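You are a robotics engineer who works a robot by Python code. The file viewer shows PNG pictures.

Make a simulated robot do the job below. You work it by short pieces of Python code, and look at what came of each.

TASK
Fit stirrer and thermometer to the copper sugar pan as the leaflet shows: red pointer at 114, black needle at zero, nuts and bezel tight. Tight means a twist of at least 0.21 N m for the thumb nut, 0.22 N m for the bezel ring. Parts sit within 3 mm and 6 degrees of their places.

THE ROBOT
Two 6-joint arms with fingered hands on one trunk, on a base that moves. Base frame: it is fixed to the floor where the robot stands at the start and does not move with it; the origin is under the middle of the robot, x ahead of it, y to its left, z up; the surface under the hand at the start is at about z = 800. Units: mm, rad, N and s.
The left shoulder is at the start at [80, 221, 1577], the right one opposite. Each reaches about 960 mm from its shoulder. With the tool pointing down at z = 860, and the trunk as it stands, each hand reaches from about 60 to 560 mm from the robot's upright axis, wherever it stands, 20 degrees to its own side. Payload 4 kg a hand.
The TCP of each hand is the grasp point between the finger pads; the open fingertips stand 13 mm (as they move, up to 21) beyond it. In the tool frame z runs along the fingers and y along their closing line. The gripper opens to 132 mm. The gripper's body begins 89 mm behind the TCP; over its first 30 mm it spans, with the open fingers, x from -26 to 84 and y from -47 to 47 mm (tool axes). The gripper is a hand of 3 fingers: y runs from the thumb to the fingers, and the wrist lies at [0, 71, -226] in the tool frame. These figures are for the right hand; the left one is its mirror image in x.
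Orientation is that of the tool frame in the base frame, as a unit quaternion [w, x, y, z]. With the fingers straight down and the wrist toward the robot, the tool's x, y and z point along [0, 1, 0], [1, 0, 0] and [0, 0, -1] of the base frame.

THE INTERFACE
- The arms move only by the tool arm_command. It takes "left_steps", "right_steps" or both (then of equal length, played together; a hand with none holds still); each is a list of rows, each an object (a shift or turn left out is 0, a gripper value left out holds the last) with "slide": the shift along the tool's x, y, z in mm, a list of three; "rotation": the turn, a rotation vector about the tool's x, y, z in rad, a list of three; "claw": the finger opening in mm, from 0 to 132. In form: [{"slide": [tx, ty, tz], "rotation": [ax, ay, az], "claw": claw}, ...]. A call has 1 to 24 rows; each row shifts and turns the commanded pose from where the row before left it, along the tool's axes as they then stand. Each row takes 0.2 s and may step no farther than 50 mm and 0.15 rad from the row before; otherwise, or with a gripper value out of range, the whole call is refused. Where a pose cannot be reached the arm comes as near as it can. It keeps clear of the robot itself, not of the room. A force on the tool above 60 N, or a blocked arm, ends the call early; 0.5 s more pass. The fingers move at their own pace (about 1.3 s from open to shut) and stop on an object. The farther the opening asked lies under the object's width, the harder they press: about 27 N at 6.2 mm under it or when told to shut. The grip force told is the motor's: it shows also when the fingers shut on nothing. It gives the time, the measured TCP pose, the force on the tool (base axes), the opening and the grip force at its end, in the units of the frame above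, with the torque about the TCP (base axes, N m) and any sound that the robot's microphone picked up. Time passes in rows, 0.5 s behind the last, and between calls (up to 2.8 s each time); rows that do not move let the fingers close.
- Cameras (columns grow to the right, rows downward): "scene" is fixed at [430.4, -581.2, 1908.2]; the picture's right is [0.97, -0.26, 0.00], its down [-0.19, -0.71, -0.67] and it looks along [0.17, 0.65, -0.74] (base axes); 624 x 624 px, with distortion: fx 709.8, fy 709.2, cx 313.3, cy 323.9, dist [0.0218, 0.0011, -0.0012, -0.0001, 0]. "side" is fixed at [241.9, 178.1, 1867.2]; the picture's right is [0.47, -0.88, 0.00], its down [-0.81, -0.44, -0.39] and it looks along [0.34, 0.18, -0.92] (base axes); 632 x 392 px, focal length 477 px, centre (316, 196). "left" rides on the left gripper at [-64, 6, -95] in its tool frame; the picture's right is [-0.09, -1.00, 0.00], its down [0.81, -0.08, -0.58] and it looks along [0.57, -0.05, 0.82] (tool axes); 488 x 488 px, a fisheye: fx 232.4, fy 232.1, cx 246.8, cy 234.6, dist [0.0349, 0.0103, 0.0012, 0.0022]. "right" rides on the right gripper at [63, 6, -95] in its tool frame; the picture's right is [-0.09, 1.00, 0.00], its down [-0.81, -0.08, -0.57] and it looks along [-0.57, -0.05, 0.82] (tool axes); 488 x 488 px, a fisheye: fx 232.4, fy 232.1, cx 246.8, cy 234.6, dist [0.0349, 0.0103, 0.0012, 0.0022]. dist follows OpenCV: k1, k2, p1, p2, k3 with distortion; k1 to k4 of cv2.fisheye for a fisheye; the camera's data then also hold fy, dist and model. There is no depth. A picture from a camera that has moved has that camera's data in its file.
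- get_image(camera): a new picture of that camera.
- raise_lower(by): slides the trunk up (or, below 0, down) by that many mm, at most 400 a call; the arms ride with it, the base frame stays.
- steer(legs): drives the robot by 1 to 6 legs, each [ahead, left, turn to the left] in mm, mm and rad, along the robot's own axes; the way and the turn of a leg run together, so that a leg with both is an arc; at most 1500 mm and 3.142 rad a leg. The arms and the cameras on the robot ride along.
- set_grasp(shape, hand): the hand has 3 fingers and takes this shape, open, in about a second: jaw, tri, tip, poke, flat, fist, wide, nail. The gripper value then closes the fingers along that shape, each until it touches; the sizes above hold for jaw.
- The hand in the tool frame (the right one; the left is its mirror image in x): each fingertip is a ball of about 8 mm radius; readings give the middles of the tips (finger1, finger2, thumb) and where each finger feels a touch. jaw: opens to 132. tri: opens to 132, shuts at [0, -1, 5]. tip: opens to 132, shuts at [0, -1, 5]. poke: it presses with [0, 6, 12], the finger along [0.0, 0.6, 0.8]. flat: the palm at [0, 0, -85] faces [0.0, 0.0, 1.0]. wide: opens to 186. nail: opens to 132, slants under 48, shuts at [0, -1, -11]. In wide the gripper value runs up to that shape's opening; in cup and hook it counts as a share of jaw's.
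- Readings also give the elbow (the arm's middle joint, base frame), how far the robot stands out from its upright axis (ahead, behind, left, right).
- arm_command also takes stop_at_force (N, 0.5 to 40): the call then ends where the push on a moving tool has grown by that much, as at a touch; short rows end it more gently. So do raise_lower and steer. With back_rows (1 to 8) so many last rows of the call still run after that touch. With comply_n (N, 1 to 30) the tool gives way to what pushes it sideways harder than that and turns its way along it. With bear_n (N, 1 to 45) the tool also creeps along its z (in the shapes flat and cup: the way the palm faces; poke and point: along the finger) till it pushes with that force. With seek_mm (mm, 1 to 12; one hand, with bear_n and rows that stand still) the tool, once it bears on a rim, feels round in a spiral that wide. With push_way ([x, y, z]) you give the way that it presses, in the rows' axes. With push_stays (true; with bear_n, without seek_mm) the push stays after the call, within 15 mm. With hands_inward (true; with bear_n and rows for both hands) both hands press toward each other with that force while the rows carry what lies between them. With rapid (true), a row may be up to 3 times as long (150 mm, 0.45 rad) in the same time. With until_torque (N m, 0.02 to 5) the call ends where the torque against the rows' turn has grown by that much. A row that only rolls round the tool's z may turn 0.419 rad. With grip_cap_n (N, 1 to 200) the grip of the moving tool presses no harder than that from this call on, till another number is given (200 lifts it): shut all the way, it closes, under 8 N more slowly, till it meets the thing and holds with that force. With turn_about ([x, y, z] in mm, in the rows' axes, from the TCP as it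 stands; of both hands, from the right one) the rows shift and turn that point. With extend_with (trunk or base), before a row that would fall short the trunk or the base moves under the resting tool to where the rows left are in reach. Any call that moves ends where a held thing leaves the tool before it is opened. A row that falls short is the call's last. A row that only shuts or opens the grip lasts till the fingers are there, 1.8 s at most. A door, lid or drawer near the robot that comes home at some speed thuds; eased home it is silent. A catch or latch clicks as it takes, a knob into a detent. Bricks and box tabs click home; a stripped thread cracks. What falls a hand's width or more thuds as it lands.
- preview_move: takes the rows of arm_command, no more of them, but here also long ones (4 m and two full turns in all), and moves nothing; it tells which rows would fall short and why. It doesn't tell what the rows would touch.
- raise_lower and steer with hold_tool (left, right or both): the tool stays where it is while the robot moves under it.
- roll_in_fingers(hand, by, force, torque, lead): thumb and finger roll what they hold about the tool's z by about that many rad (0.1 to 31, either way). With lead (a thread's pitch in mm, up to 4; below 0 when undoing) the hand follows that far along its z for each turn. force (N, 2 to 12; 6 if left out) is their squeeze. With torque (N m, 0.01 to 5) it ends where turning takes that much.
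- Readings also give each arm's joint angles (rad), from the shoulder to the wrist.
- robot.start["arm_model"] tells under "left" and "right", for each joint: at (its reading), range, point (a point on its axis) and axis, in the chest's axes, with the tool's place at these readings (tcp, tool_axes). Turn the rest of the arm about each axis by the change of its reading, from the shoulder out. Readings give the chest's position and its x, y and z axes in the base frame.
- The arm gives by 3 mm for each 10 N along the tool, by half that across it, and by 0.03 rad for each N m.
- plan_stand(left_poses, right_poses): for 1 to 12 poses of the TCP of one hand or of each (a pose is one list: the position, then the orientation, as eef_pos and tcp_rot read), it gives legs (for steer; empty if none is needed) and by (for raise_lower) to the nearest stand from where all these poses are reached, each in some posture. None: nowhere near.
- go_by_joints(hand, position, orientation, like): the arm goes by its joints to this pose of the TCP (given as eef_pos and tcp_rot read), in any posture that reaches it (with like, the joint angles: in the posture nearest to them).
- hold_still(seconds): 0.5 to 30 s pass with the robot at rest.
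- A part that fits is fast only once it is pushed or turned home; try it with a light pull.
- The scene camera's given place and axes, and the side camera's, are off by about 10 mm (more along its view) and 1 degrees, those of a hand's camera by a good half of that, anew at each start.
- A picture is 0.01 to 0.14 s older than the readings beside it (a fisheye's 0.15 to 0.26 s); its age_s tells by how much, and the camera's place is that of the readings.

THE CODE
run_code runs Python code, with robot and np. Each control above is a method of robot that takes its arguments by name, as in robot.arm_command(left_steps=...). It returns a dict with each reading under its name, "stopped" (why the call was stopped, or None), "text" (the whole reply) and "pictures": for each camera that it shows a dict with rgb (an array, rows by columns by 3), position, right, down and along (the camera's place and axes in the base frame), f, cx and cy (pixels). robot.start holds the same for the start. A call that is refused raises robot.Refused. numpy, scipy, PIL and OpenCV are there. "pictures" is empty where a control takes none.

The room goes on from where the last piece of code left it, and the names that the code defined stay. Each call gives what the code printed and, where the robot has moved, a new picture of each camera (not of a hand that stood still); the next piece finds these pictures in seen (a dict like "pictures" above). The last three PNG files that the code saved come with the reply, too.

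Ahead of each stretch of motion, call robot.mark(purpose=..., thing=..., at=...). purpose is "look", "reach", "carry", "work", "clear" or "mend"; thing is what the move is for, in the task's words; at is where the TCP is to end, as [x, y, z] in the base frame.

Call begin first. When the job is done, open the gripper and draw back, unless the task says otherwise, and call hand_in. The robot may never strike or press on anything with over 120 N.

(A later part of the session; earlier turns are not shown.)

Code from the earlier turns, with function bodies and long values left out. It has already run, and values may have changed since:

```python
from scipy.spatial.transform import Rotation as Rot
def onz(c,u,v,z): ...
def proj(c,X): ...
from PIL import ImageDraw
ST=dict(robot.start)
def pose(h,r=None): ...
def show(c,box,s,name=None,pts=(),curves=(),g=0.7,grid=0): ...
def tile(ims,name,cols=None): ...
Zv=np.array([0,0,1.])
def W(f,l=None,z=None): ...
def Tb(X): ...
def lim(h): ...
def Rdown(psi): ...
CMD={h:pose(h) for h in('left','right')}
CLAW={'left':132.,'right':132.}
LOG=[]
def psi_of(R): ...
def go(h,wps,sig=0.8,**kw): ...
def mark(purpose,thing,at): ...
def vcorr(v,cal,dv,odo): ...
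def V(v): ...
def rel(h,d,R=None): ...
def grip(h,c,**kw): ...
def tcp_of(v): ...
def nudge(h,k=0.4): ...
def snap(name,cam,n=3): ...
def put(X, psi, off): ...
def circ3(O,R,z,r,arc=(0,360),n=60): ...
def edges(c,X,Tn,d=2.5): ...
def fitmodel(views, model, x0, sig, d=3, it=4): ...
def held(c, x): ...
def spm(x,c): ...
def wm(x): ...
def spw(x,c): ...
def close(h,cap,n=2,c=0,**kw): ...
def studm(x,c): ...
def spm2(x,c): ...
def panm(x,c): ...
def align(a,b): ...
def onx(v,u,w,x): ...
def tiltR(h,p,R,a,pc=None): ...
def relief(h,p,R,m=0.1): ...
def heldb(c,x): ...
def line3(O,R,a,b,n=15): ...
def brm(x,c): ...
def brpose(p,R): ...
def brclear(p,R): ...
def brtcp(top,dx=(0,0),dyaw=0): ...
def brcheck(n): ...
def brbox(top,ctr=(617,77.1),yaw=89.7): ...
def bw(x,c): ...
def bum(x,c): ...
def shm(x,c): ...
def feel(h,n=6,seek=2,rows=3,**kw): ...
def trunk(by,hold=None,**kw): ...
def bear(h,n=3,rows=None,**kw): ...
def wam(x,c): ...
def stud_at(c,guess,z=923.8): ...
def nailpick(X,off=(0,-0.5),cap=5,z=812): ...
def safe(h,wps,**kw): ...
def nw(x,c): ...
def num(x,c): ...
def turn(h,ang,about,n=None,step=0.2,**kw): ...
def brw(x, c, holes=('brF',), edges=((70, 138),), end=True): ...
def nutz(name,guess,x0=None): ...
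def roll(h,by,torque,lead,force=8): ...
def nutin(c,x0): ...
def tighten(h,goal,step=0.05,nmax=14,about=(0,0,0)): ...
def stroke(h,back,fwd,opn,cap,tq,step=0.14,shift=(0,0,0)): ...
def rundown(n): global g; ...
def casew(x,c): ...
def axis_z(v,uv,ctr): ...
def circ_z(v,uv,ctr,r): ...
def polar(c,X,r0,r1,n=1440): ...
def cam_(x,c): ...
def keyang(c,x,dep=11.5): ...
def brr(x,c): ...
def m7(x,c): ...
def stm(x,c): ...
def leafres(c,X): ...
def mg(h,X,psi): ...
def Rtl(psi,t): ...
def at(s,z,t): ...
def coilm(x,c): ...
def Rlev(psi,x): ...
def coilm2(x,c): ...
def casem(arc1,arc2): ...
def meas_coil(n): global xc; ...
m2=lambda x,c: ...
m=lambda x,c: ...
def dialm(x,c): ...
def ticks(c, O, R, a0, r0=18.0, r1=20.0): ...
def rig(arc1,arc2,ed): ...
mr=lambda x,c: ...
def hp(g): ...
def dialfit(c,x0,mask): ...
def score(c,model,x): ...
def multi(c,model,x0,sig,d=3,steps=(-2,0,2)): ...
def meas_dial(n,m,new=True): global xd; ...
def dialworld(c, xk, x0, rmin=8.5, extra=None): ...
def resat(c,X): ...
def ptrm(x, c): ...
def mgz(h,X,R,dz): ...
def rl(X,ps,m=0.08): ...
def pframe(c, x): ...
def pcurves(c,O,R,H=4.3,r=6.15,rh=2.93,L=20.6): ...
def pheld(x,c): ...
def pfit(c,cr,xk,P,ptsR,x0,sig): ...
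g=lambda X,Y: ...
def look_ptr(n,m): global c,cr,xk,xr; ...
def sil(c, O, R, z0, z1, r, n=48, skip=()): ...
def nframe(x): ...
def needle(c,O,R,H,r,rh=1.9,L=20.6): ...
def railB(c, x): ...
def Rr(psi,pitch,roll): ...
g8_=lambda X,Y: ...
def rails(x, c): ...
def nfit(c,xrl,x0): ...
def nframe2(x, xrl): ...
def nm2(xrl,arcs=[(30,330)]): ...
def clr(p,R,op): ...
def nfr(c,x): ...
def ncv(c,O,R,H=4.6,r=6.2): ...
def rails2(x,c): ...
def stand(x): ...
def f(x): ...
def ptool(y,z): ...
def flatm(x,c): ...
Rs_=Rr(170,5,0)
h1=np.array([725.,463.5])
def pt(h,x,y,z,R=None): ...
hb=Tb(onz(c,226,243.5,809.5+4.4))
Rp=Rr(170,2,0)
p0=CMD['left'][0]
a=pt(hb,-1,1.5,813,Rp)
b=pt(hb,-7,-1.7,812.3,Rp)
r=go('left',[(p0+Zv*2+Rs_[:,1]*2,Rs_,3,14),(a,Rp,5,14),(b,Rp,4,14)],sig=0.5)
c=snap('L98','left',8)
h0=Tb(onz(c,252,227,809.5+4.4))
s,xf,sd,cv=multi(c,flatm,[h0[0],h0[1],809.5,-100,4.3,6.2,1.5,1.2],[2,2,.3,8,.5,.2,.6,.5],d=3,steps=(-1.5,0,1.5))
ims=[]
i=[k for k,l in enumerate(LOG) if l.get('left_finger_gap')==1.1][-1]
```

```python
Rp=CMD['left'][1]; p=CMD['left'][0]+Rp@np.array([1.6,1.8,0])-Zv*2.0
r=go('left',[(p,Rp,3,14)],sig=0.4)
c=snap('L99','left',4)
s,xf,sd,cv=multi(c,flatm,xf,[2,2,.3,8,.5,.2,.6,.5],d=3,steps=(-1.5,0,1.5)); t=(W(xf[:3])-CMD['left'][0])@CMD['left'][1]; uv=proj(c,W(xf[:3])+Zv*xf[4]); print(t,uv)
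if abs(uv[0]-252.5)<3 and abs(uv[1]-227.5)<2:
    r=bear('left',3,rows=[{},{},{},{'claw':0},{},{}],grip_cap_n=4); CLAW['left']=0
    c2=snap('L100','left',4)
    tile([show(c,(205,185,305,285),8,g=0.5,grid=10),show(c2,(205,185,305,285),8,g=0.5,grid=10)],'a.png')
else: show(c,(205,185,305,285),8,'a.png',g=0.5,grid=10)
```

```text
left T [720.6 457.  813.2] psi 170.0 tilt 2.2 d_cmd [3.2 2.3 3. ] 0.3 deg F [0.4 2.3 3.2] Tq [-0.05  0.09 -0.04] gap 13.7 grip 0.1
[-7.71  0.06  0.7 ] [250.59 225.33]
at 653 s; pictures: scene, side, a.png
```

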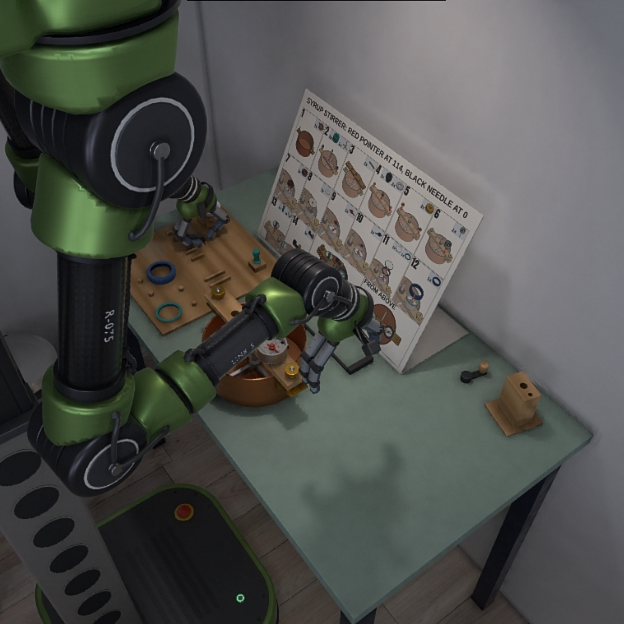

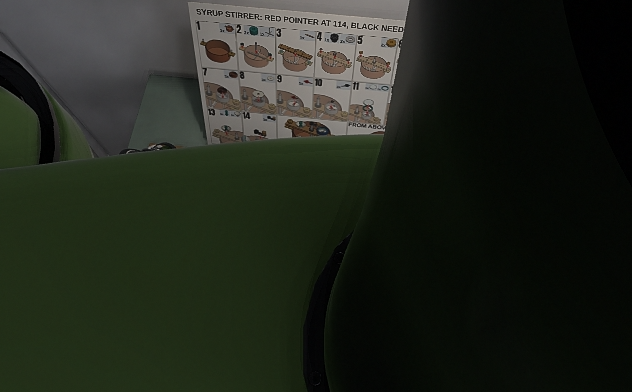

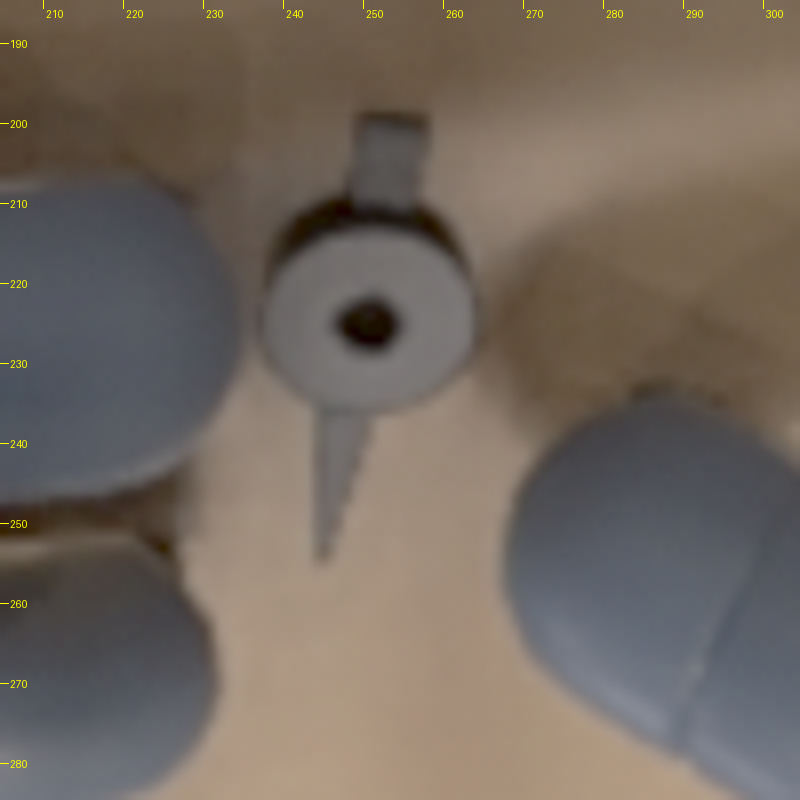

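```python
print(r['text'])
p,R=CMD['left']; clr(p,R,14)
print('rail corner',Tb(onz(c,213,296,809.5)))
show(c,(140,200,300,330),6,'a.png',g=0.5,grid=10)
```

```text
clock: 652.6
left_eef_pos: [496.9, 693.7, 813.2]
left_tcp_rot: [-0.016, 0.777, -0.629, 0.01]
left_wrist_force: [-0.5, 2.3, 3.2]
left_wrist_torque: [-0.08, 0.07, -0.04]
left_finger_gap: 13.7
left_grip_force: 0.1
left_shape: nail
left_fingertips: [[-12.2, 14.5, -10.8], [11.7, 14.3, -11.1], [0.4, -16.2, -11.7]]
left_touch: [-, [16.6, 22.3, -8.3], -]
left_joint angles: [0.637, 0.049, 0.0, 1.096, 0.784, -0.747, 1.854]
left_elbow: [262.3, 426.3, 1211.3]
right_eef_pos: [657.3, 104.4, 1013.9]
right_tcp_rot: [0.0, 0.818, -0.576, 0.001]
right_wrist_force: [0.4, 0.8, -0.4]
right_wrist_torque: [-0.02, 0.01, -0.02]
right_finger_gap: 110.0
right_grip_force: 0.1
right_shape: jaw
right_fingertips: [[12.2, 63.1, 5.4], [-12.6, 63.0, 4.8], [0.4, -64.3, 4.7]]
right_joint angles: [-0.15, -0.421, 0.0, 2.138, -0.136, -1.028, -2.932]
right_elbow: [293.7, -93.6, 1227.2]
left joints allow a turn about the tool's z of: [2.269, -0.524]
trunk travel left (down, up): [-837.0, 3.0]
robot x, y, heading: [240.6, 142.6, 0.369]
stands out: [514.0, 290.0, 509.0, 302.0]
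chest position: [240.3, 144.2, 1584.2]
chest axes: [[0.9304, 0.3664, -0.001], [-0.3664, 0.9304, -0.0005], [0.0008, 0.0009, 1.0]]
nearF out [710.  473.3 812.3]
nearF in [708.3 463.5 812.3]
farF in [705.8 449.7 812.9]
farF out [704.1 439.9 812.9]
th- [731.8 457.3 810.6]
th+ [730.  447.5 810.6]
nearB [704.4 469.3 820.5]
farB [700.2 445.6 821.2]
thB [732.7 452.1 821.7]
rail corner [692.37 411.9  809.5 ]
at 653 s; pictures: a.png
```

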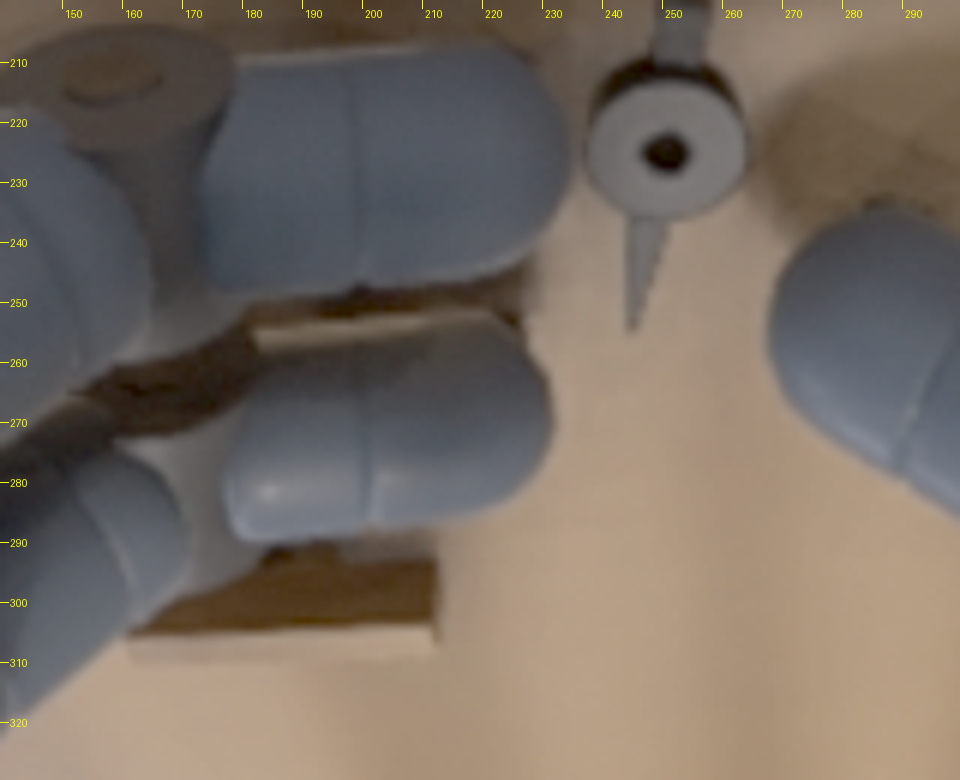

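```python
p,R=CMD['left']; hubp=p+R@np.array([-6.2,-0.8,0]); R1=Rr(161.5,2,0)
p1=hubp-R1@np.array([-6.2,-1.4,0]); p1[2]=810.8
r=go('left',[(p1+Zv*1.2,R1,3,10),(p1,R1,2,10)],sig=0.4)
print(ST['left_fingertips'],r.get('left_touch'))
c=snap('L99','left',4)
s,xf,sd,cv=multi(c,flatm,xf+np.array([0,0,0,0,0,0,0,0]),[2,2,1,8,.3,.02,.6,.5],d=3,steps=(-1.5,0,1.5)); t=(W(xf[:3])-CMD['left'][0])@CMD['left'][1]; uv=proj(c,W(xf[:3])+Zv*xf[4]); print(t,uv,xf)
show(c,(205,185,305,285),8,'a.png',g=0.5,grid=10,curves=cv[0])
```

```text
left T [719.1 456.3 811.9] psi 161.5 tilt 2.3 d_cmd [3.1 0.9 1.1] 0.3 deg F [ 0.1  1.4 -0.5] Tq [-0.03  0.03  0.  ] gap 10.2 grip 0.1
[[-12.3, 13.2, -10.9], [11.7, 13.0, -10.5], [0.2, -14.5, -11.8]] [None, [18.5, 15.8, -9.2], None]
[-9.18 -2.38 -0.02] [256.5  223.88] [ 721.14  463.26  810.9  -102.61    4.18    6.06    0.67   -0.09]
at 654 s; pictures: scene, left, side, a.png
```

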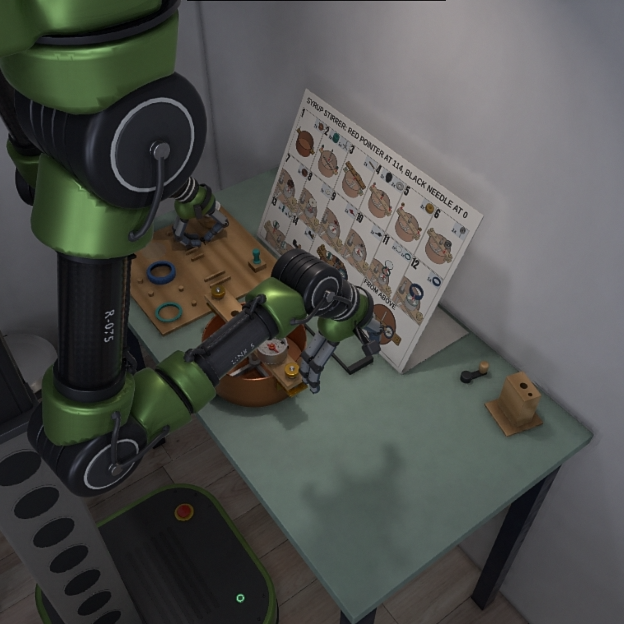

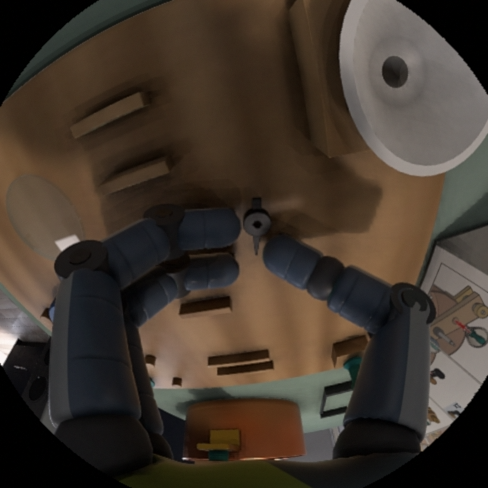

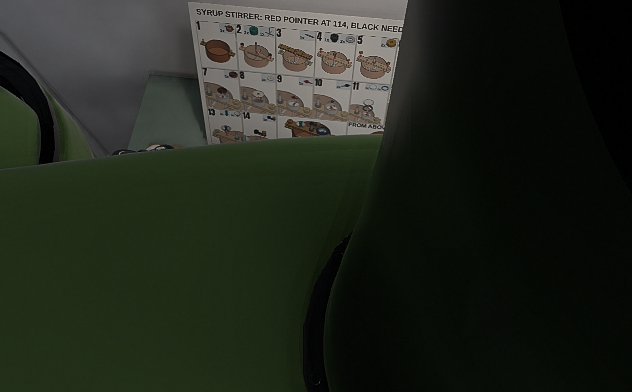

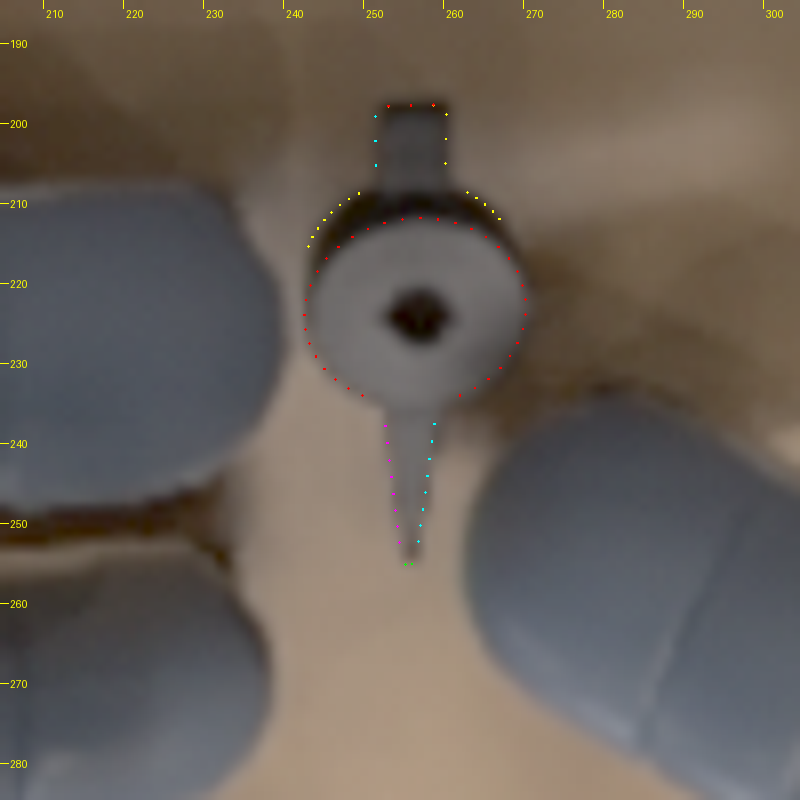

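```python
p,R=CMD['left']; p1=p+R@np.array([-1.7,-1.2,0])-Zv*1.0
r=go('left',[(p1,R,2,10)],sig=0.4)
print(ST['left_fingertips'],r.get('left_touch'))
c=snap('L99','left',4)
s,xf,sd,cv=multi(c,flatm,xf,[2,2,1,8,.3,.02,.6,.5],d=3,steps=(-1.5,0,1.5)); t=(W(xf[:3])-CMD['left'][0])@CMD['left'][1]; uv=proj(c,W(xf[:3])+Zv*xf[4]); print(t,uv,xf)
vf=uv[1]+1.25*(pose('left')[0][2]-809.3); print('final v',vf)
if abs(uv[0]-253.5)<3.5 and abs(vf-229.3)<1.8:
    r=bear('left',3,rows=[{},{},{},{'claw':0},{},{}],grip_cap_n=4); CLAW['left']=0
    c2=snap('L100','left',4)
    tile([show(c,(205,185,305,285),8,g=0.5,grid=10),show(c2,(205,185,305,285),8,g=0.5,grid=10)],'a.png')
else: show(c,(205,185,305,285),8,'a.png',g=0.5,grid=10)
```

```text
left T [719.7 456.7 808.9] psi 161.5 tilt 2.3 d_cmd [ 2.   0.1 -0.9] 0.4 deg F [ 0.8  0.4 -0.4] Tq [ 0.01 -0.02  0.  ] gap 9.9 grip 0.1
[[-12.3, 13.2, -10.9], [11.5, 14.1, -9.9], [0.2, -14.5, -11.8]] [None, [18.7, 16.9, -10.7], None]
[-9.01 -1.42 -0.88] [254.33 225.08] [ 721.83  464.64  810.78 -102.73    4.15    6.05    0.52   -0.5 ]
final v 224.57677516950181
at 655 s; pictures: scene, side, a.png
```

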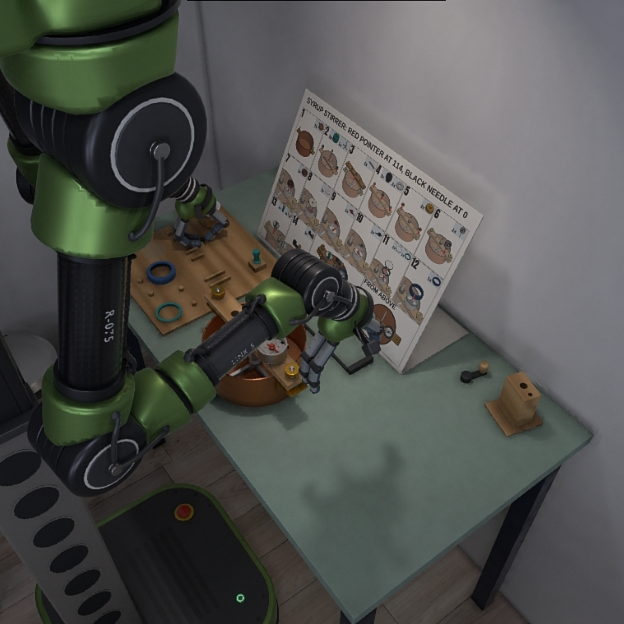

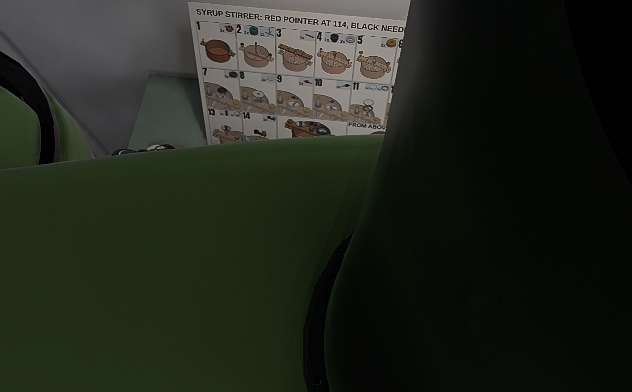

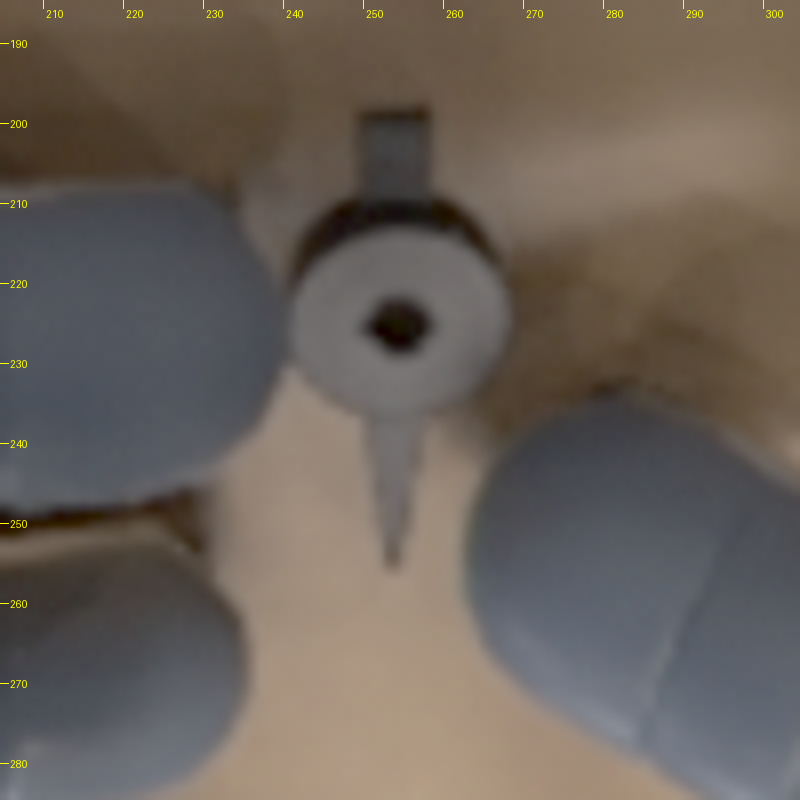

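```python
p,R=CMD['left']; p1=p+R@np.array([-1.8,0,0])
r=go('left',[(p1,R,2,10)],sig=0.4)
print(ST['left_fingertips'],r.get('left_touch'))
c=snap('L99','left',4)
s,xf,sd,cv=multi(c,flatm,xf,[2,2,1,8,.3,.02,.6,.5],d=3,steps=(-1.5,0,1.5)); t=(W(xf[:3])-CMD['left'][0])@CMD['left'][1]; uv=proj(c,W(xf[:3])+Zv*xf[4]); print(t,uv,xf)
if abs(uv[0]-253.5)<3.5 and 226.3<uv[1]<230:
    r=bear('left',3,rows=[{},{},{},{'claw':0},{},{}],grip_cap_n=4); CLAW['left']=0
    c2=snap('L100','left',4)
    tile([show(c,(205,185,305,285),8,g=0.5,grid=10),show(c2,(205,185,305,285),8,g=0.5,grid=10)],'a.png')
else: show(c,(205,185,305,285),8,'a.png',g=0.5,grid=10)
```

```text
left T [720.3 458.6 810. ] psi 161.5 tilt 2.3 d_cmd [2.1 0.3 0.2] 0.3 deg F [ 0.4 -0.5  0.4] Tq [ 0.01  0.02 -0.02] gap 10.0 grip 0.0
[[-12.3, 13.2, -10.9], [12.2, 12.1, -11.3], [0.2, -14.5, -11.8]] None
[-7.37 -1.26 -0.9 ] [253.55 228.11] [ 721.72  464.85  810.78 -102.95    4.08    6.04    0.56   -0.79]
left T [719.5 459.3 808.6] psi 161.5 tilt 2.4 d_cmd [1.2 1.1 0. ] 0.4 deg F [0.5 0.8 3. ] Tq [-0.    0.02  0.01] gap 2.5 grip 4.0
[[-12.2, 10.6, -10.6], [12.0, 6.9, -12.1], [0.6, -9.1, -12.6]] [[-7.6, 5.8, -3.1], None, [-2.0, -5.5, -6.6]] [0.37, -0.1, 2.01]
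at 657 s; pictures: scene, left, side, a.png
```

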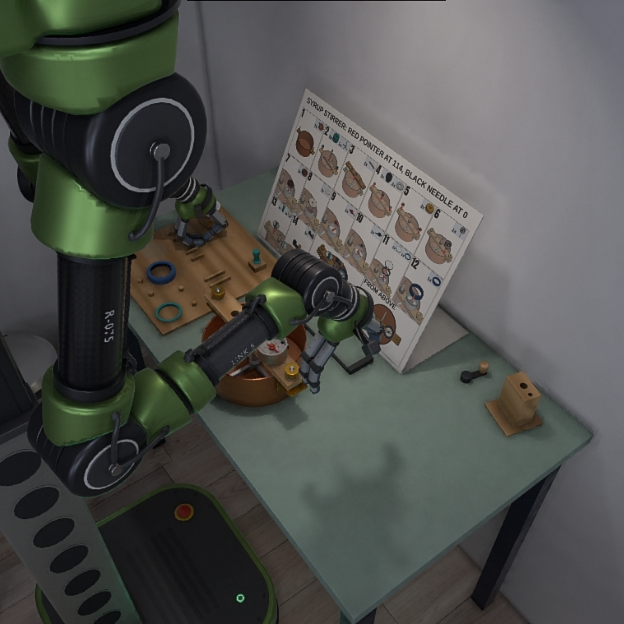

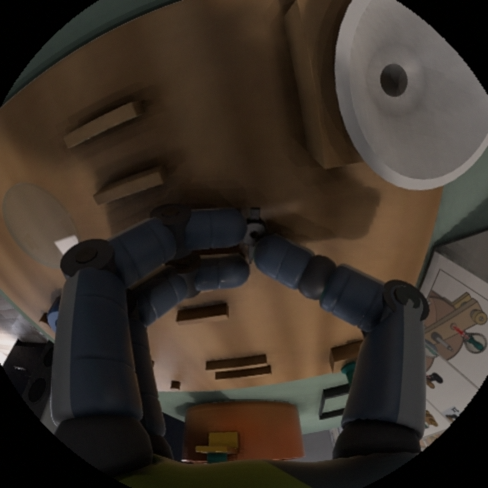

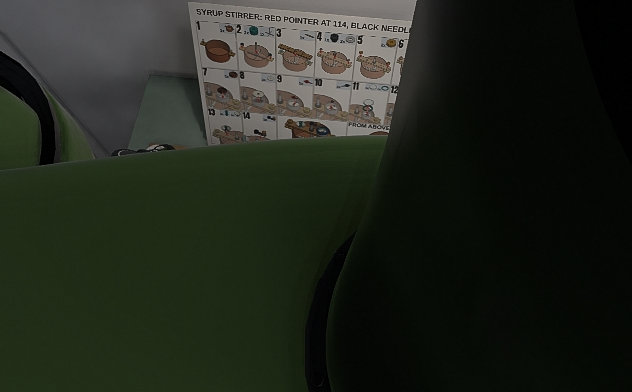

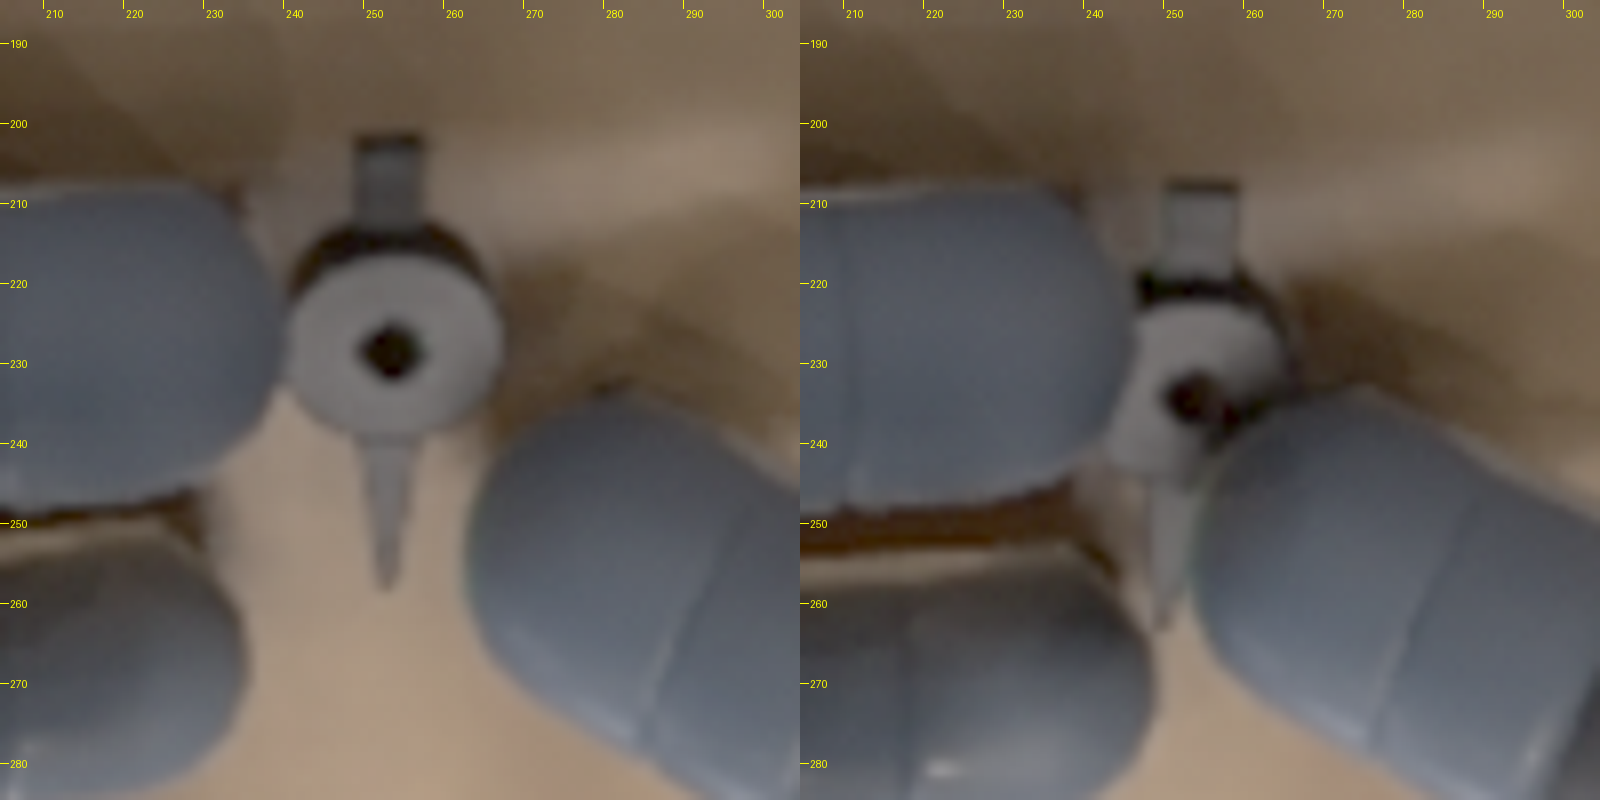

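```python
mark('mend','black needle',CMD['left'][0])
p,R=CMD['left']; p1=p+R@np.array([2.8,0,0])+Zv*0.2
r=go('left',[(p+Zv*0.2,R,0.2,8),(p1,R,2,8)],sig=0.4)
print(ST['left_fingertips'],r.get('left_touch'))
def lookf(n):
    global c,xf
    c=snap(n,'left',4)
    s,xf,sd,cv=multi(c,flatm,xf,[2,2,1,8,.3,.02,.6,.5],d=3,steps=(-1.5,0,1.5)); t=(W(xf[:3])-CMD['left'][0])@CMD['left'][1]; uv=proj(c,W(xf[:3])+Zv*xf[4]); print(t,uv,xf)
    show(c,(205,185,305,285),8,'a.png',g=0.5,grid=10,curves=cv[0]); return uv
uv=lookf('L101')
```

```text
left T [719.4 456.  807.4] psi 161.5 tilt 2.3 d_cmd [ 2.1  0.4 -1.4] 0.3 deg F [-0.1  0.6  1.8] Tq [ 0.01 -0.02 -0.02] gap 8.7 grip 0.0
[[-12.0, 13.1, -11.1], [12.2, 10.4, -11.5], [0.5, -12.0, -13.4]] [[-12.6, 12.4, -2.9], [19.4, 16.8, -12.1], None]
[-6.48 -0.9  -1.93] [252.6  231.14] [ 720.18  461.47  810.76 -107.82    4.15    6.03    1.12   -0.86]
at 658 s; pictures: scene, left, side, a.png
```

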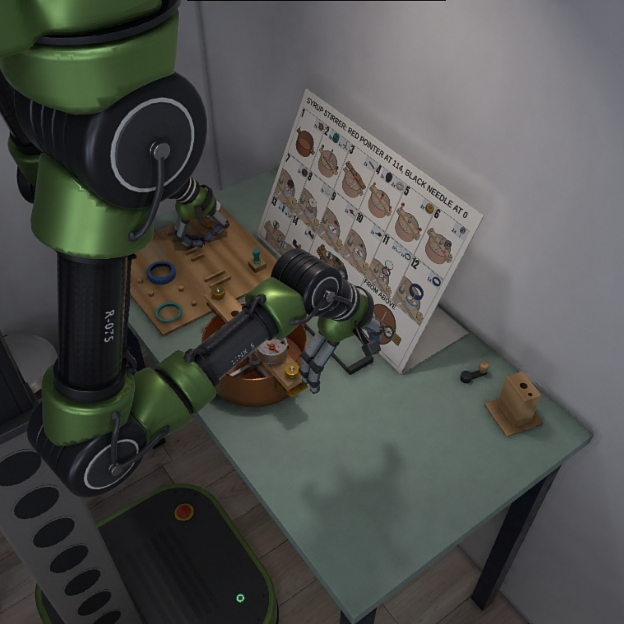

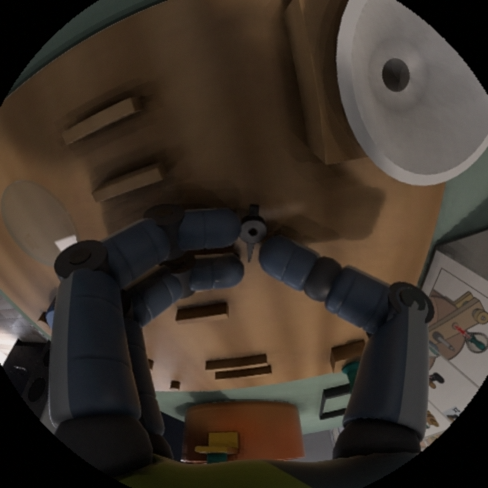

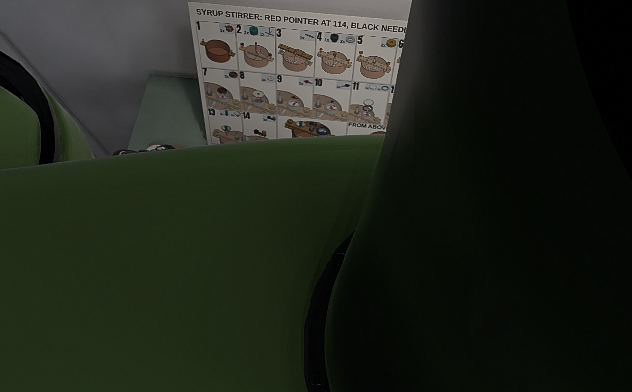

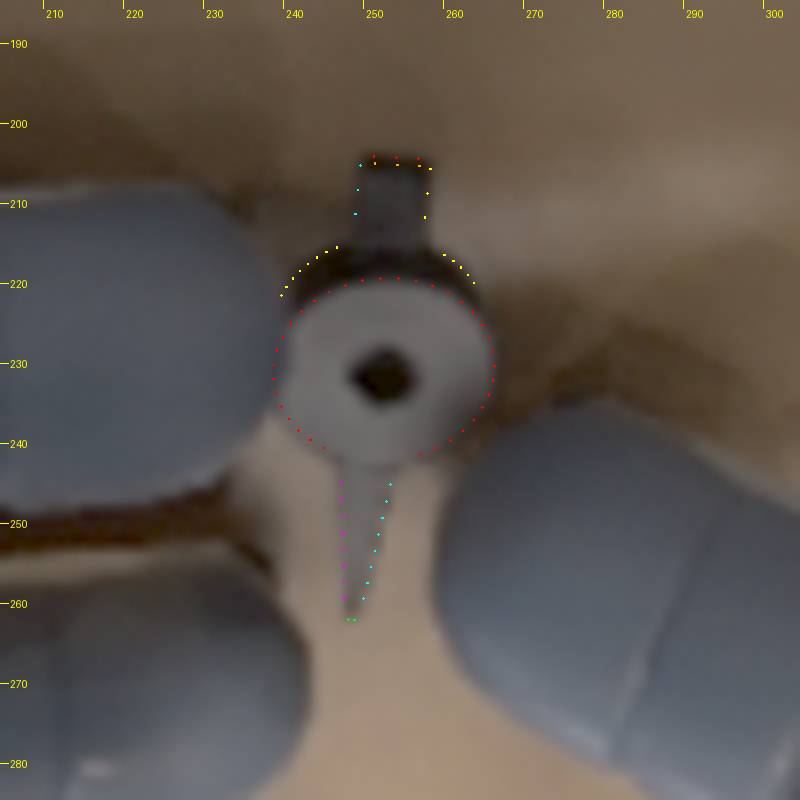

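```python
p,R=CMD['left']; hubp=p+R@np.array([-6,-1,0]); R1=Rr(157.5,2,0)
p1=hubp-R1@np.array([-7.3,-1.2,0]); p1[2]=p[2]
r=go('left',[(p1,R1,1.5,8)],sig=0.4)
print(ST['left_fingertips'],r.get('left_touch'))
uv=lookf('L101')
if abs(uv[0]-253.5)<3.5 and 227.2<uv[1]<230:
    r=close('left',4,n=2); c2=snap('L102','left',4)
    tile([show(c,(205,185,305,285),8,g=0.5,grid=10),show(c2,(205,185,305,285),8,g=0.5,grid=10)],'a.png')
```

```text
left T [718.4 455.9 806.8] psi 157.4 tilt 2.1 d_cmd [ 2.1  1.2 -2. ] 0.2 deg F [ 0.6 -0.   2.3] Tq [ 0.05  0.01 -0.02] gap 8.6 grip 0.1
[[-12.0, 13.1, -11.1], [12.2, 10.4, -11.5], [0.5, -12.0, -13.4]] [[-12.3, 13.2, -2.8], [18.6, 14.5, -12.2], None]
[-8.87 -1.46 -2.  ] [254.5  227.12] [ 720.96  462.34  810.85 -108.18    4.44    6.03    0.97   -0.83]
at 659 s; pictures: scene, left, side, a.png
```

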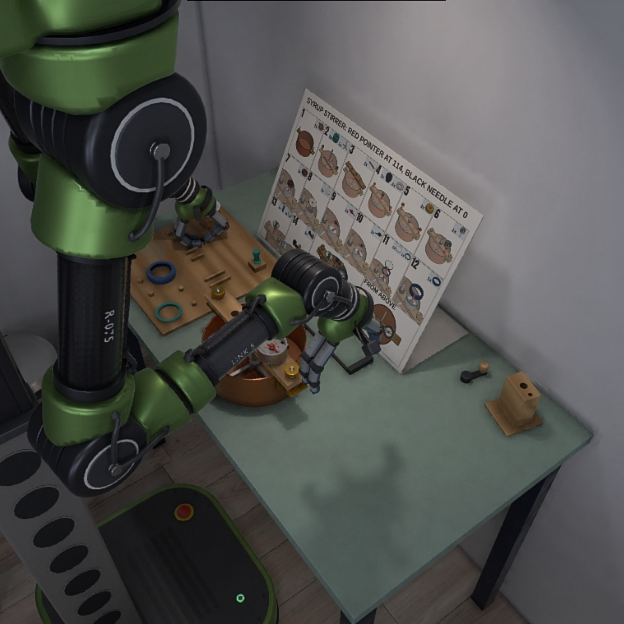

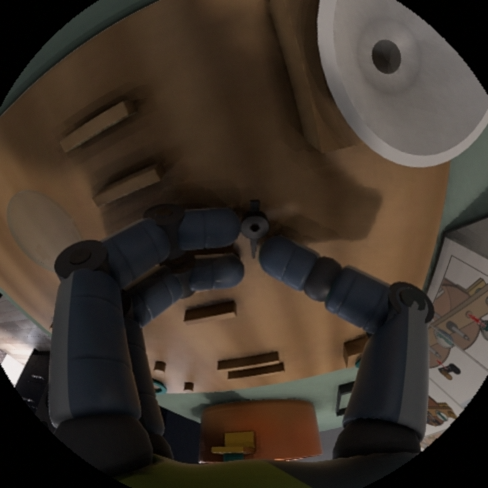

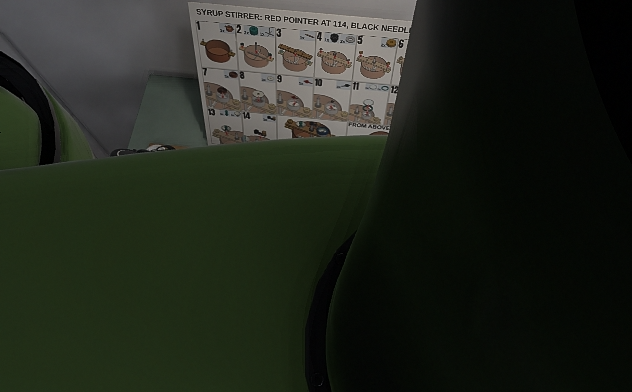

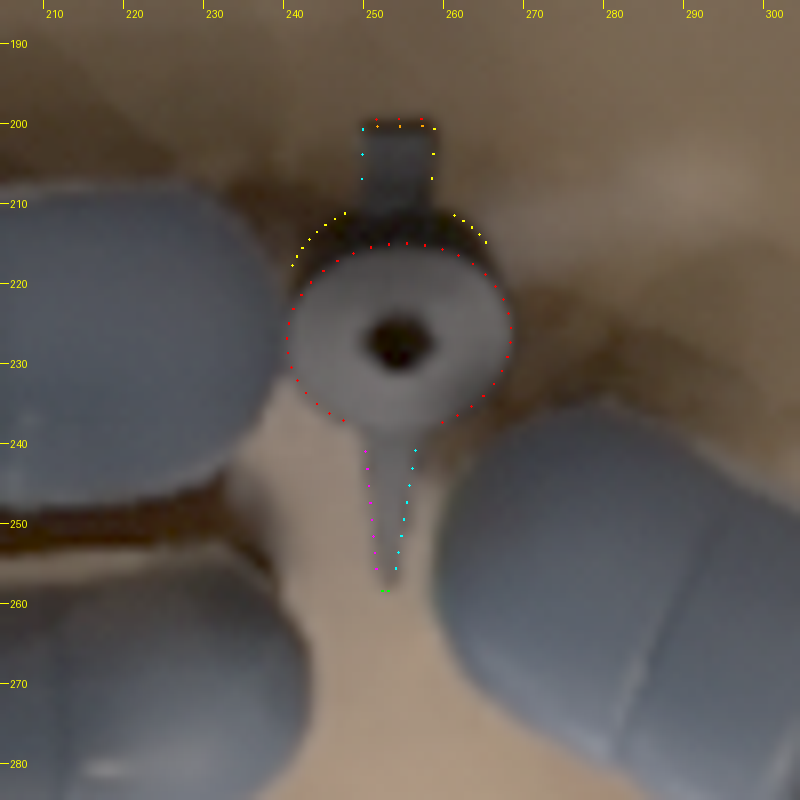

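```python
r=close('left',4,n=2); c2=snap('L102','left',4)
tile([show(V('L80'),(205,185,305,285),8,g=0.5,grid=10),show(c2,(205,185,305,285),8,g=0.5,grid=10)],'a.png')
```

```text
left T [718.7 455.8 806.6] psi 157.4 tilt 2.1 d_cmd [ 2.4  1.1 -2.2] 0.2 deg F [-0.7 -0.1  0.8] Tq [ 0.01 -0.02  0.03] gap 0.0 grip 2.9
[[-12.4, 9.0, -11.1], [10.8, 4.2, -12.1], [-0.3, -9.0, -12.8]] [[-9.9, 2.9, -6.8], None, [-5.0, -4.9, -5.0]]
at 661 s; pictures: scene, left, side, a.png
```

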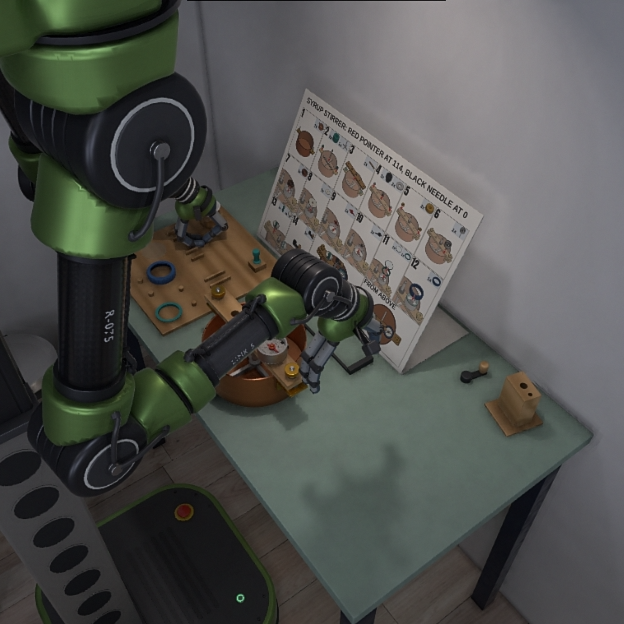

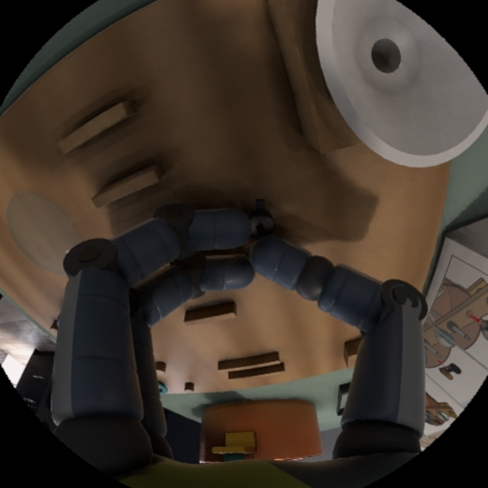

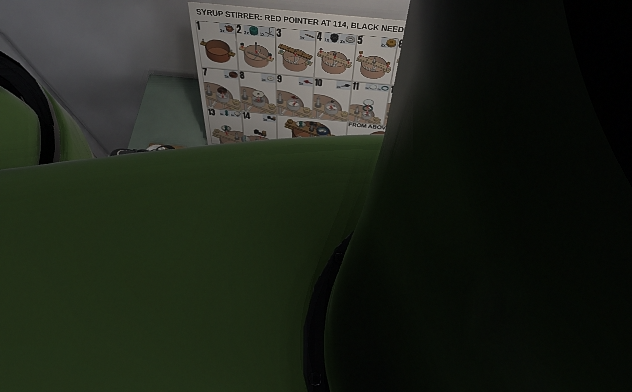

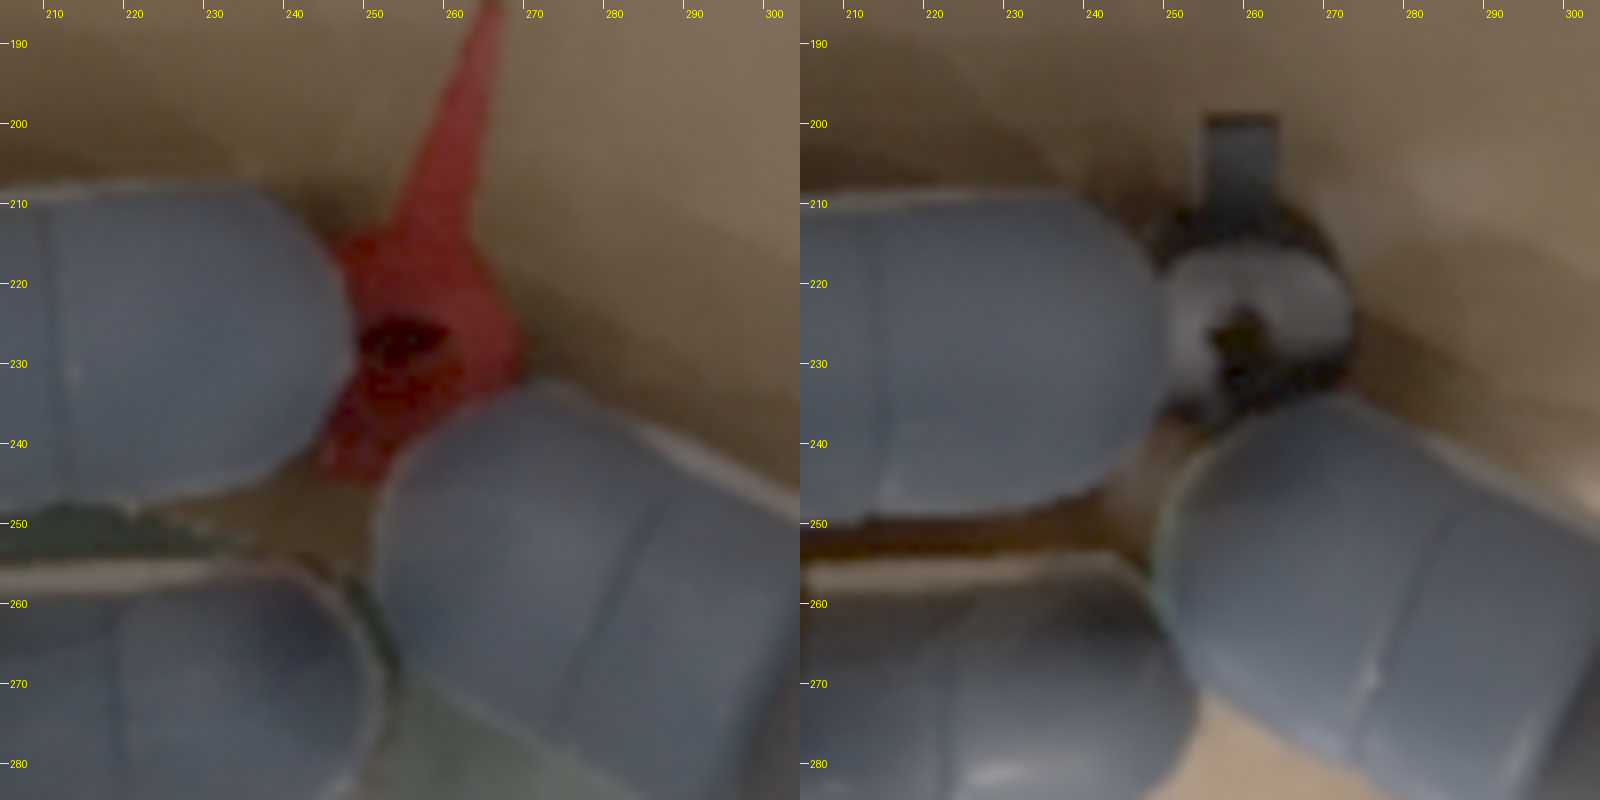

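```python
p,R=CMD['left']
mark('carry','black needle',p+Zv*5)
r=go('left',[(p+Zv*5+R@np.array([-0.7,0,0]),R,1.2,0)],sig=0.4)
print(ST['left_fingertips'],r.get('left_touch'))
c=snap('L103','left',4)
tile([show(V('L82'),(205,185,305,285),8,g=0.5,grid=10),show(c,(205,185,305,285),8,g=0.5,grid=10)],'a.png')
```

```text
left T [716.9 455.5 810.8] psi 157.2 tilt 2.1 d_cmd [ 0.4  0.2 -3. ] 0.4 deg F [-1.3  0.1  0.1] Tq [-0.   -0.01 -0.02] gap 0.0 grip 3.0
[[-12.4, 9.0, -11.1], [10.8, 4.2, -12.1], [0.3, -9.2, -12.7]] [[-10.0, 3.0, -6.1], None, [-5.2, -6.4, -3.8]]
at 662 s; pictures: scene, left, side, a.png
```

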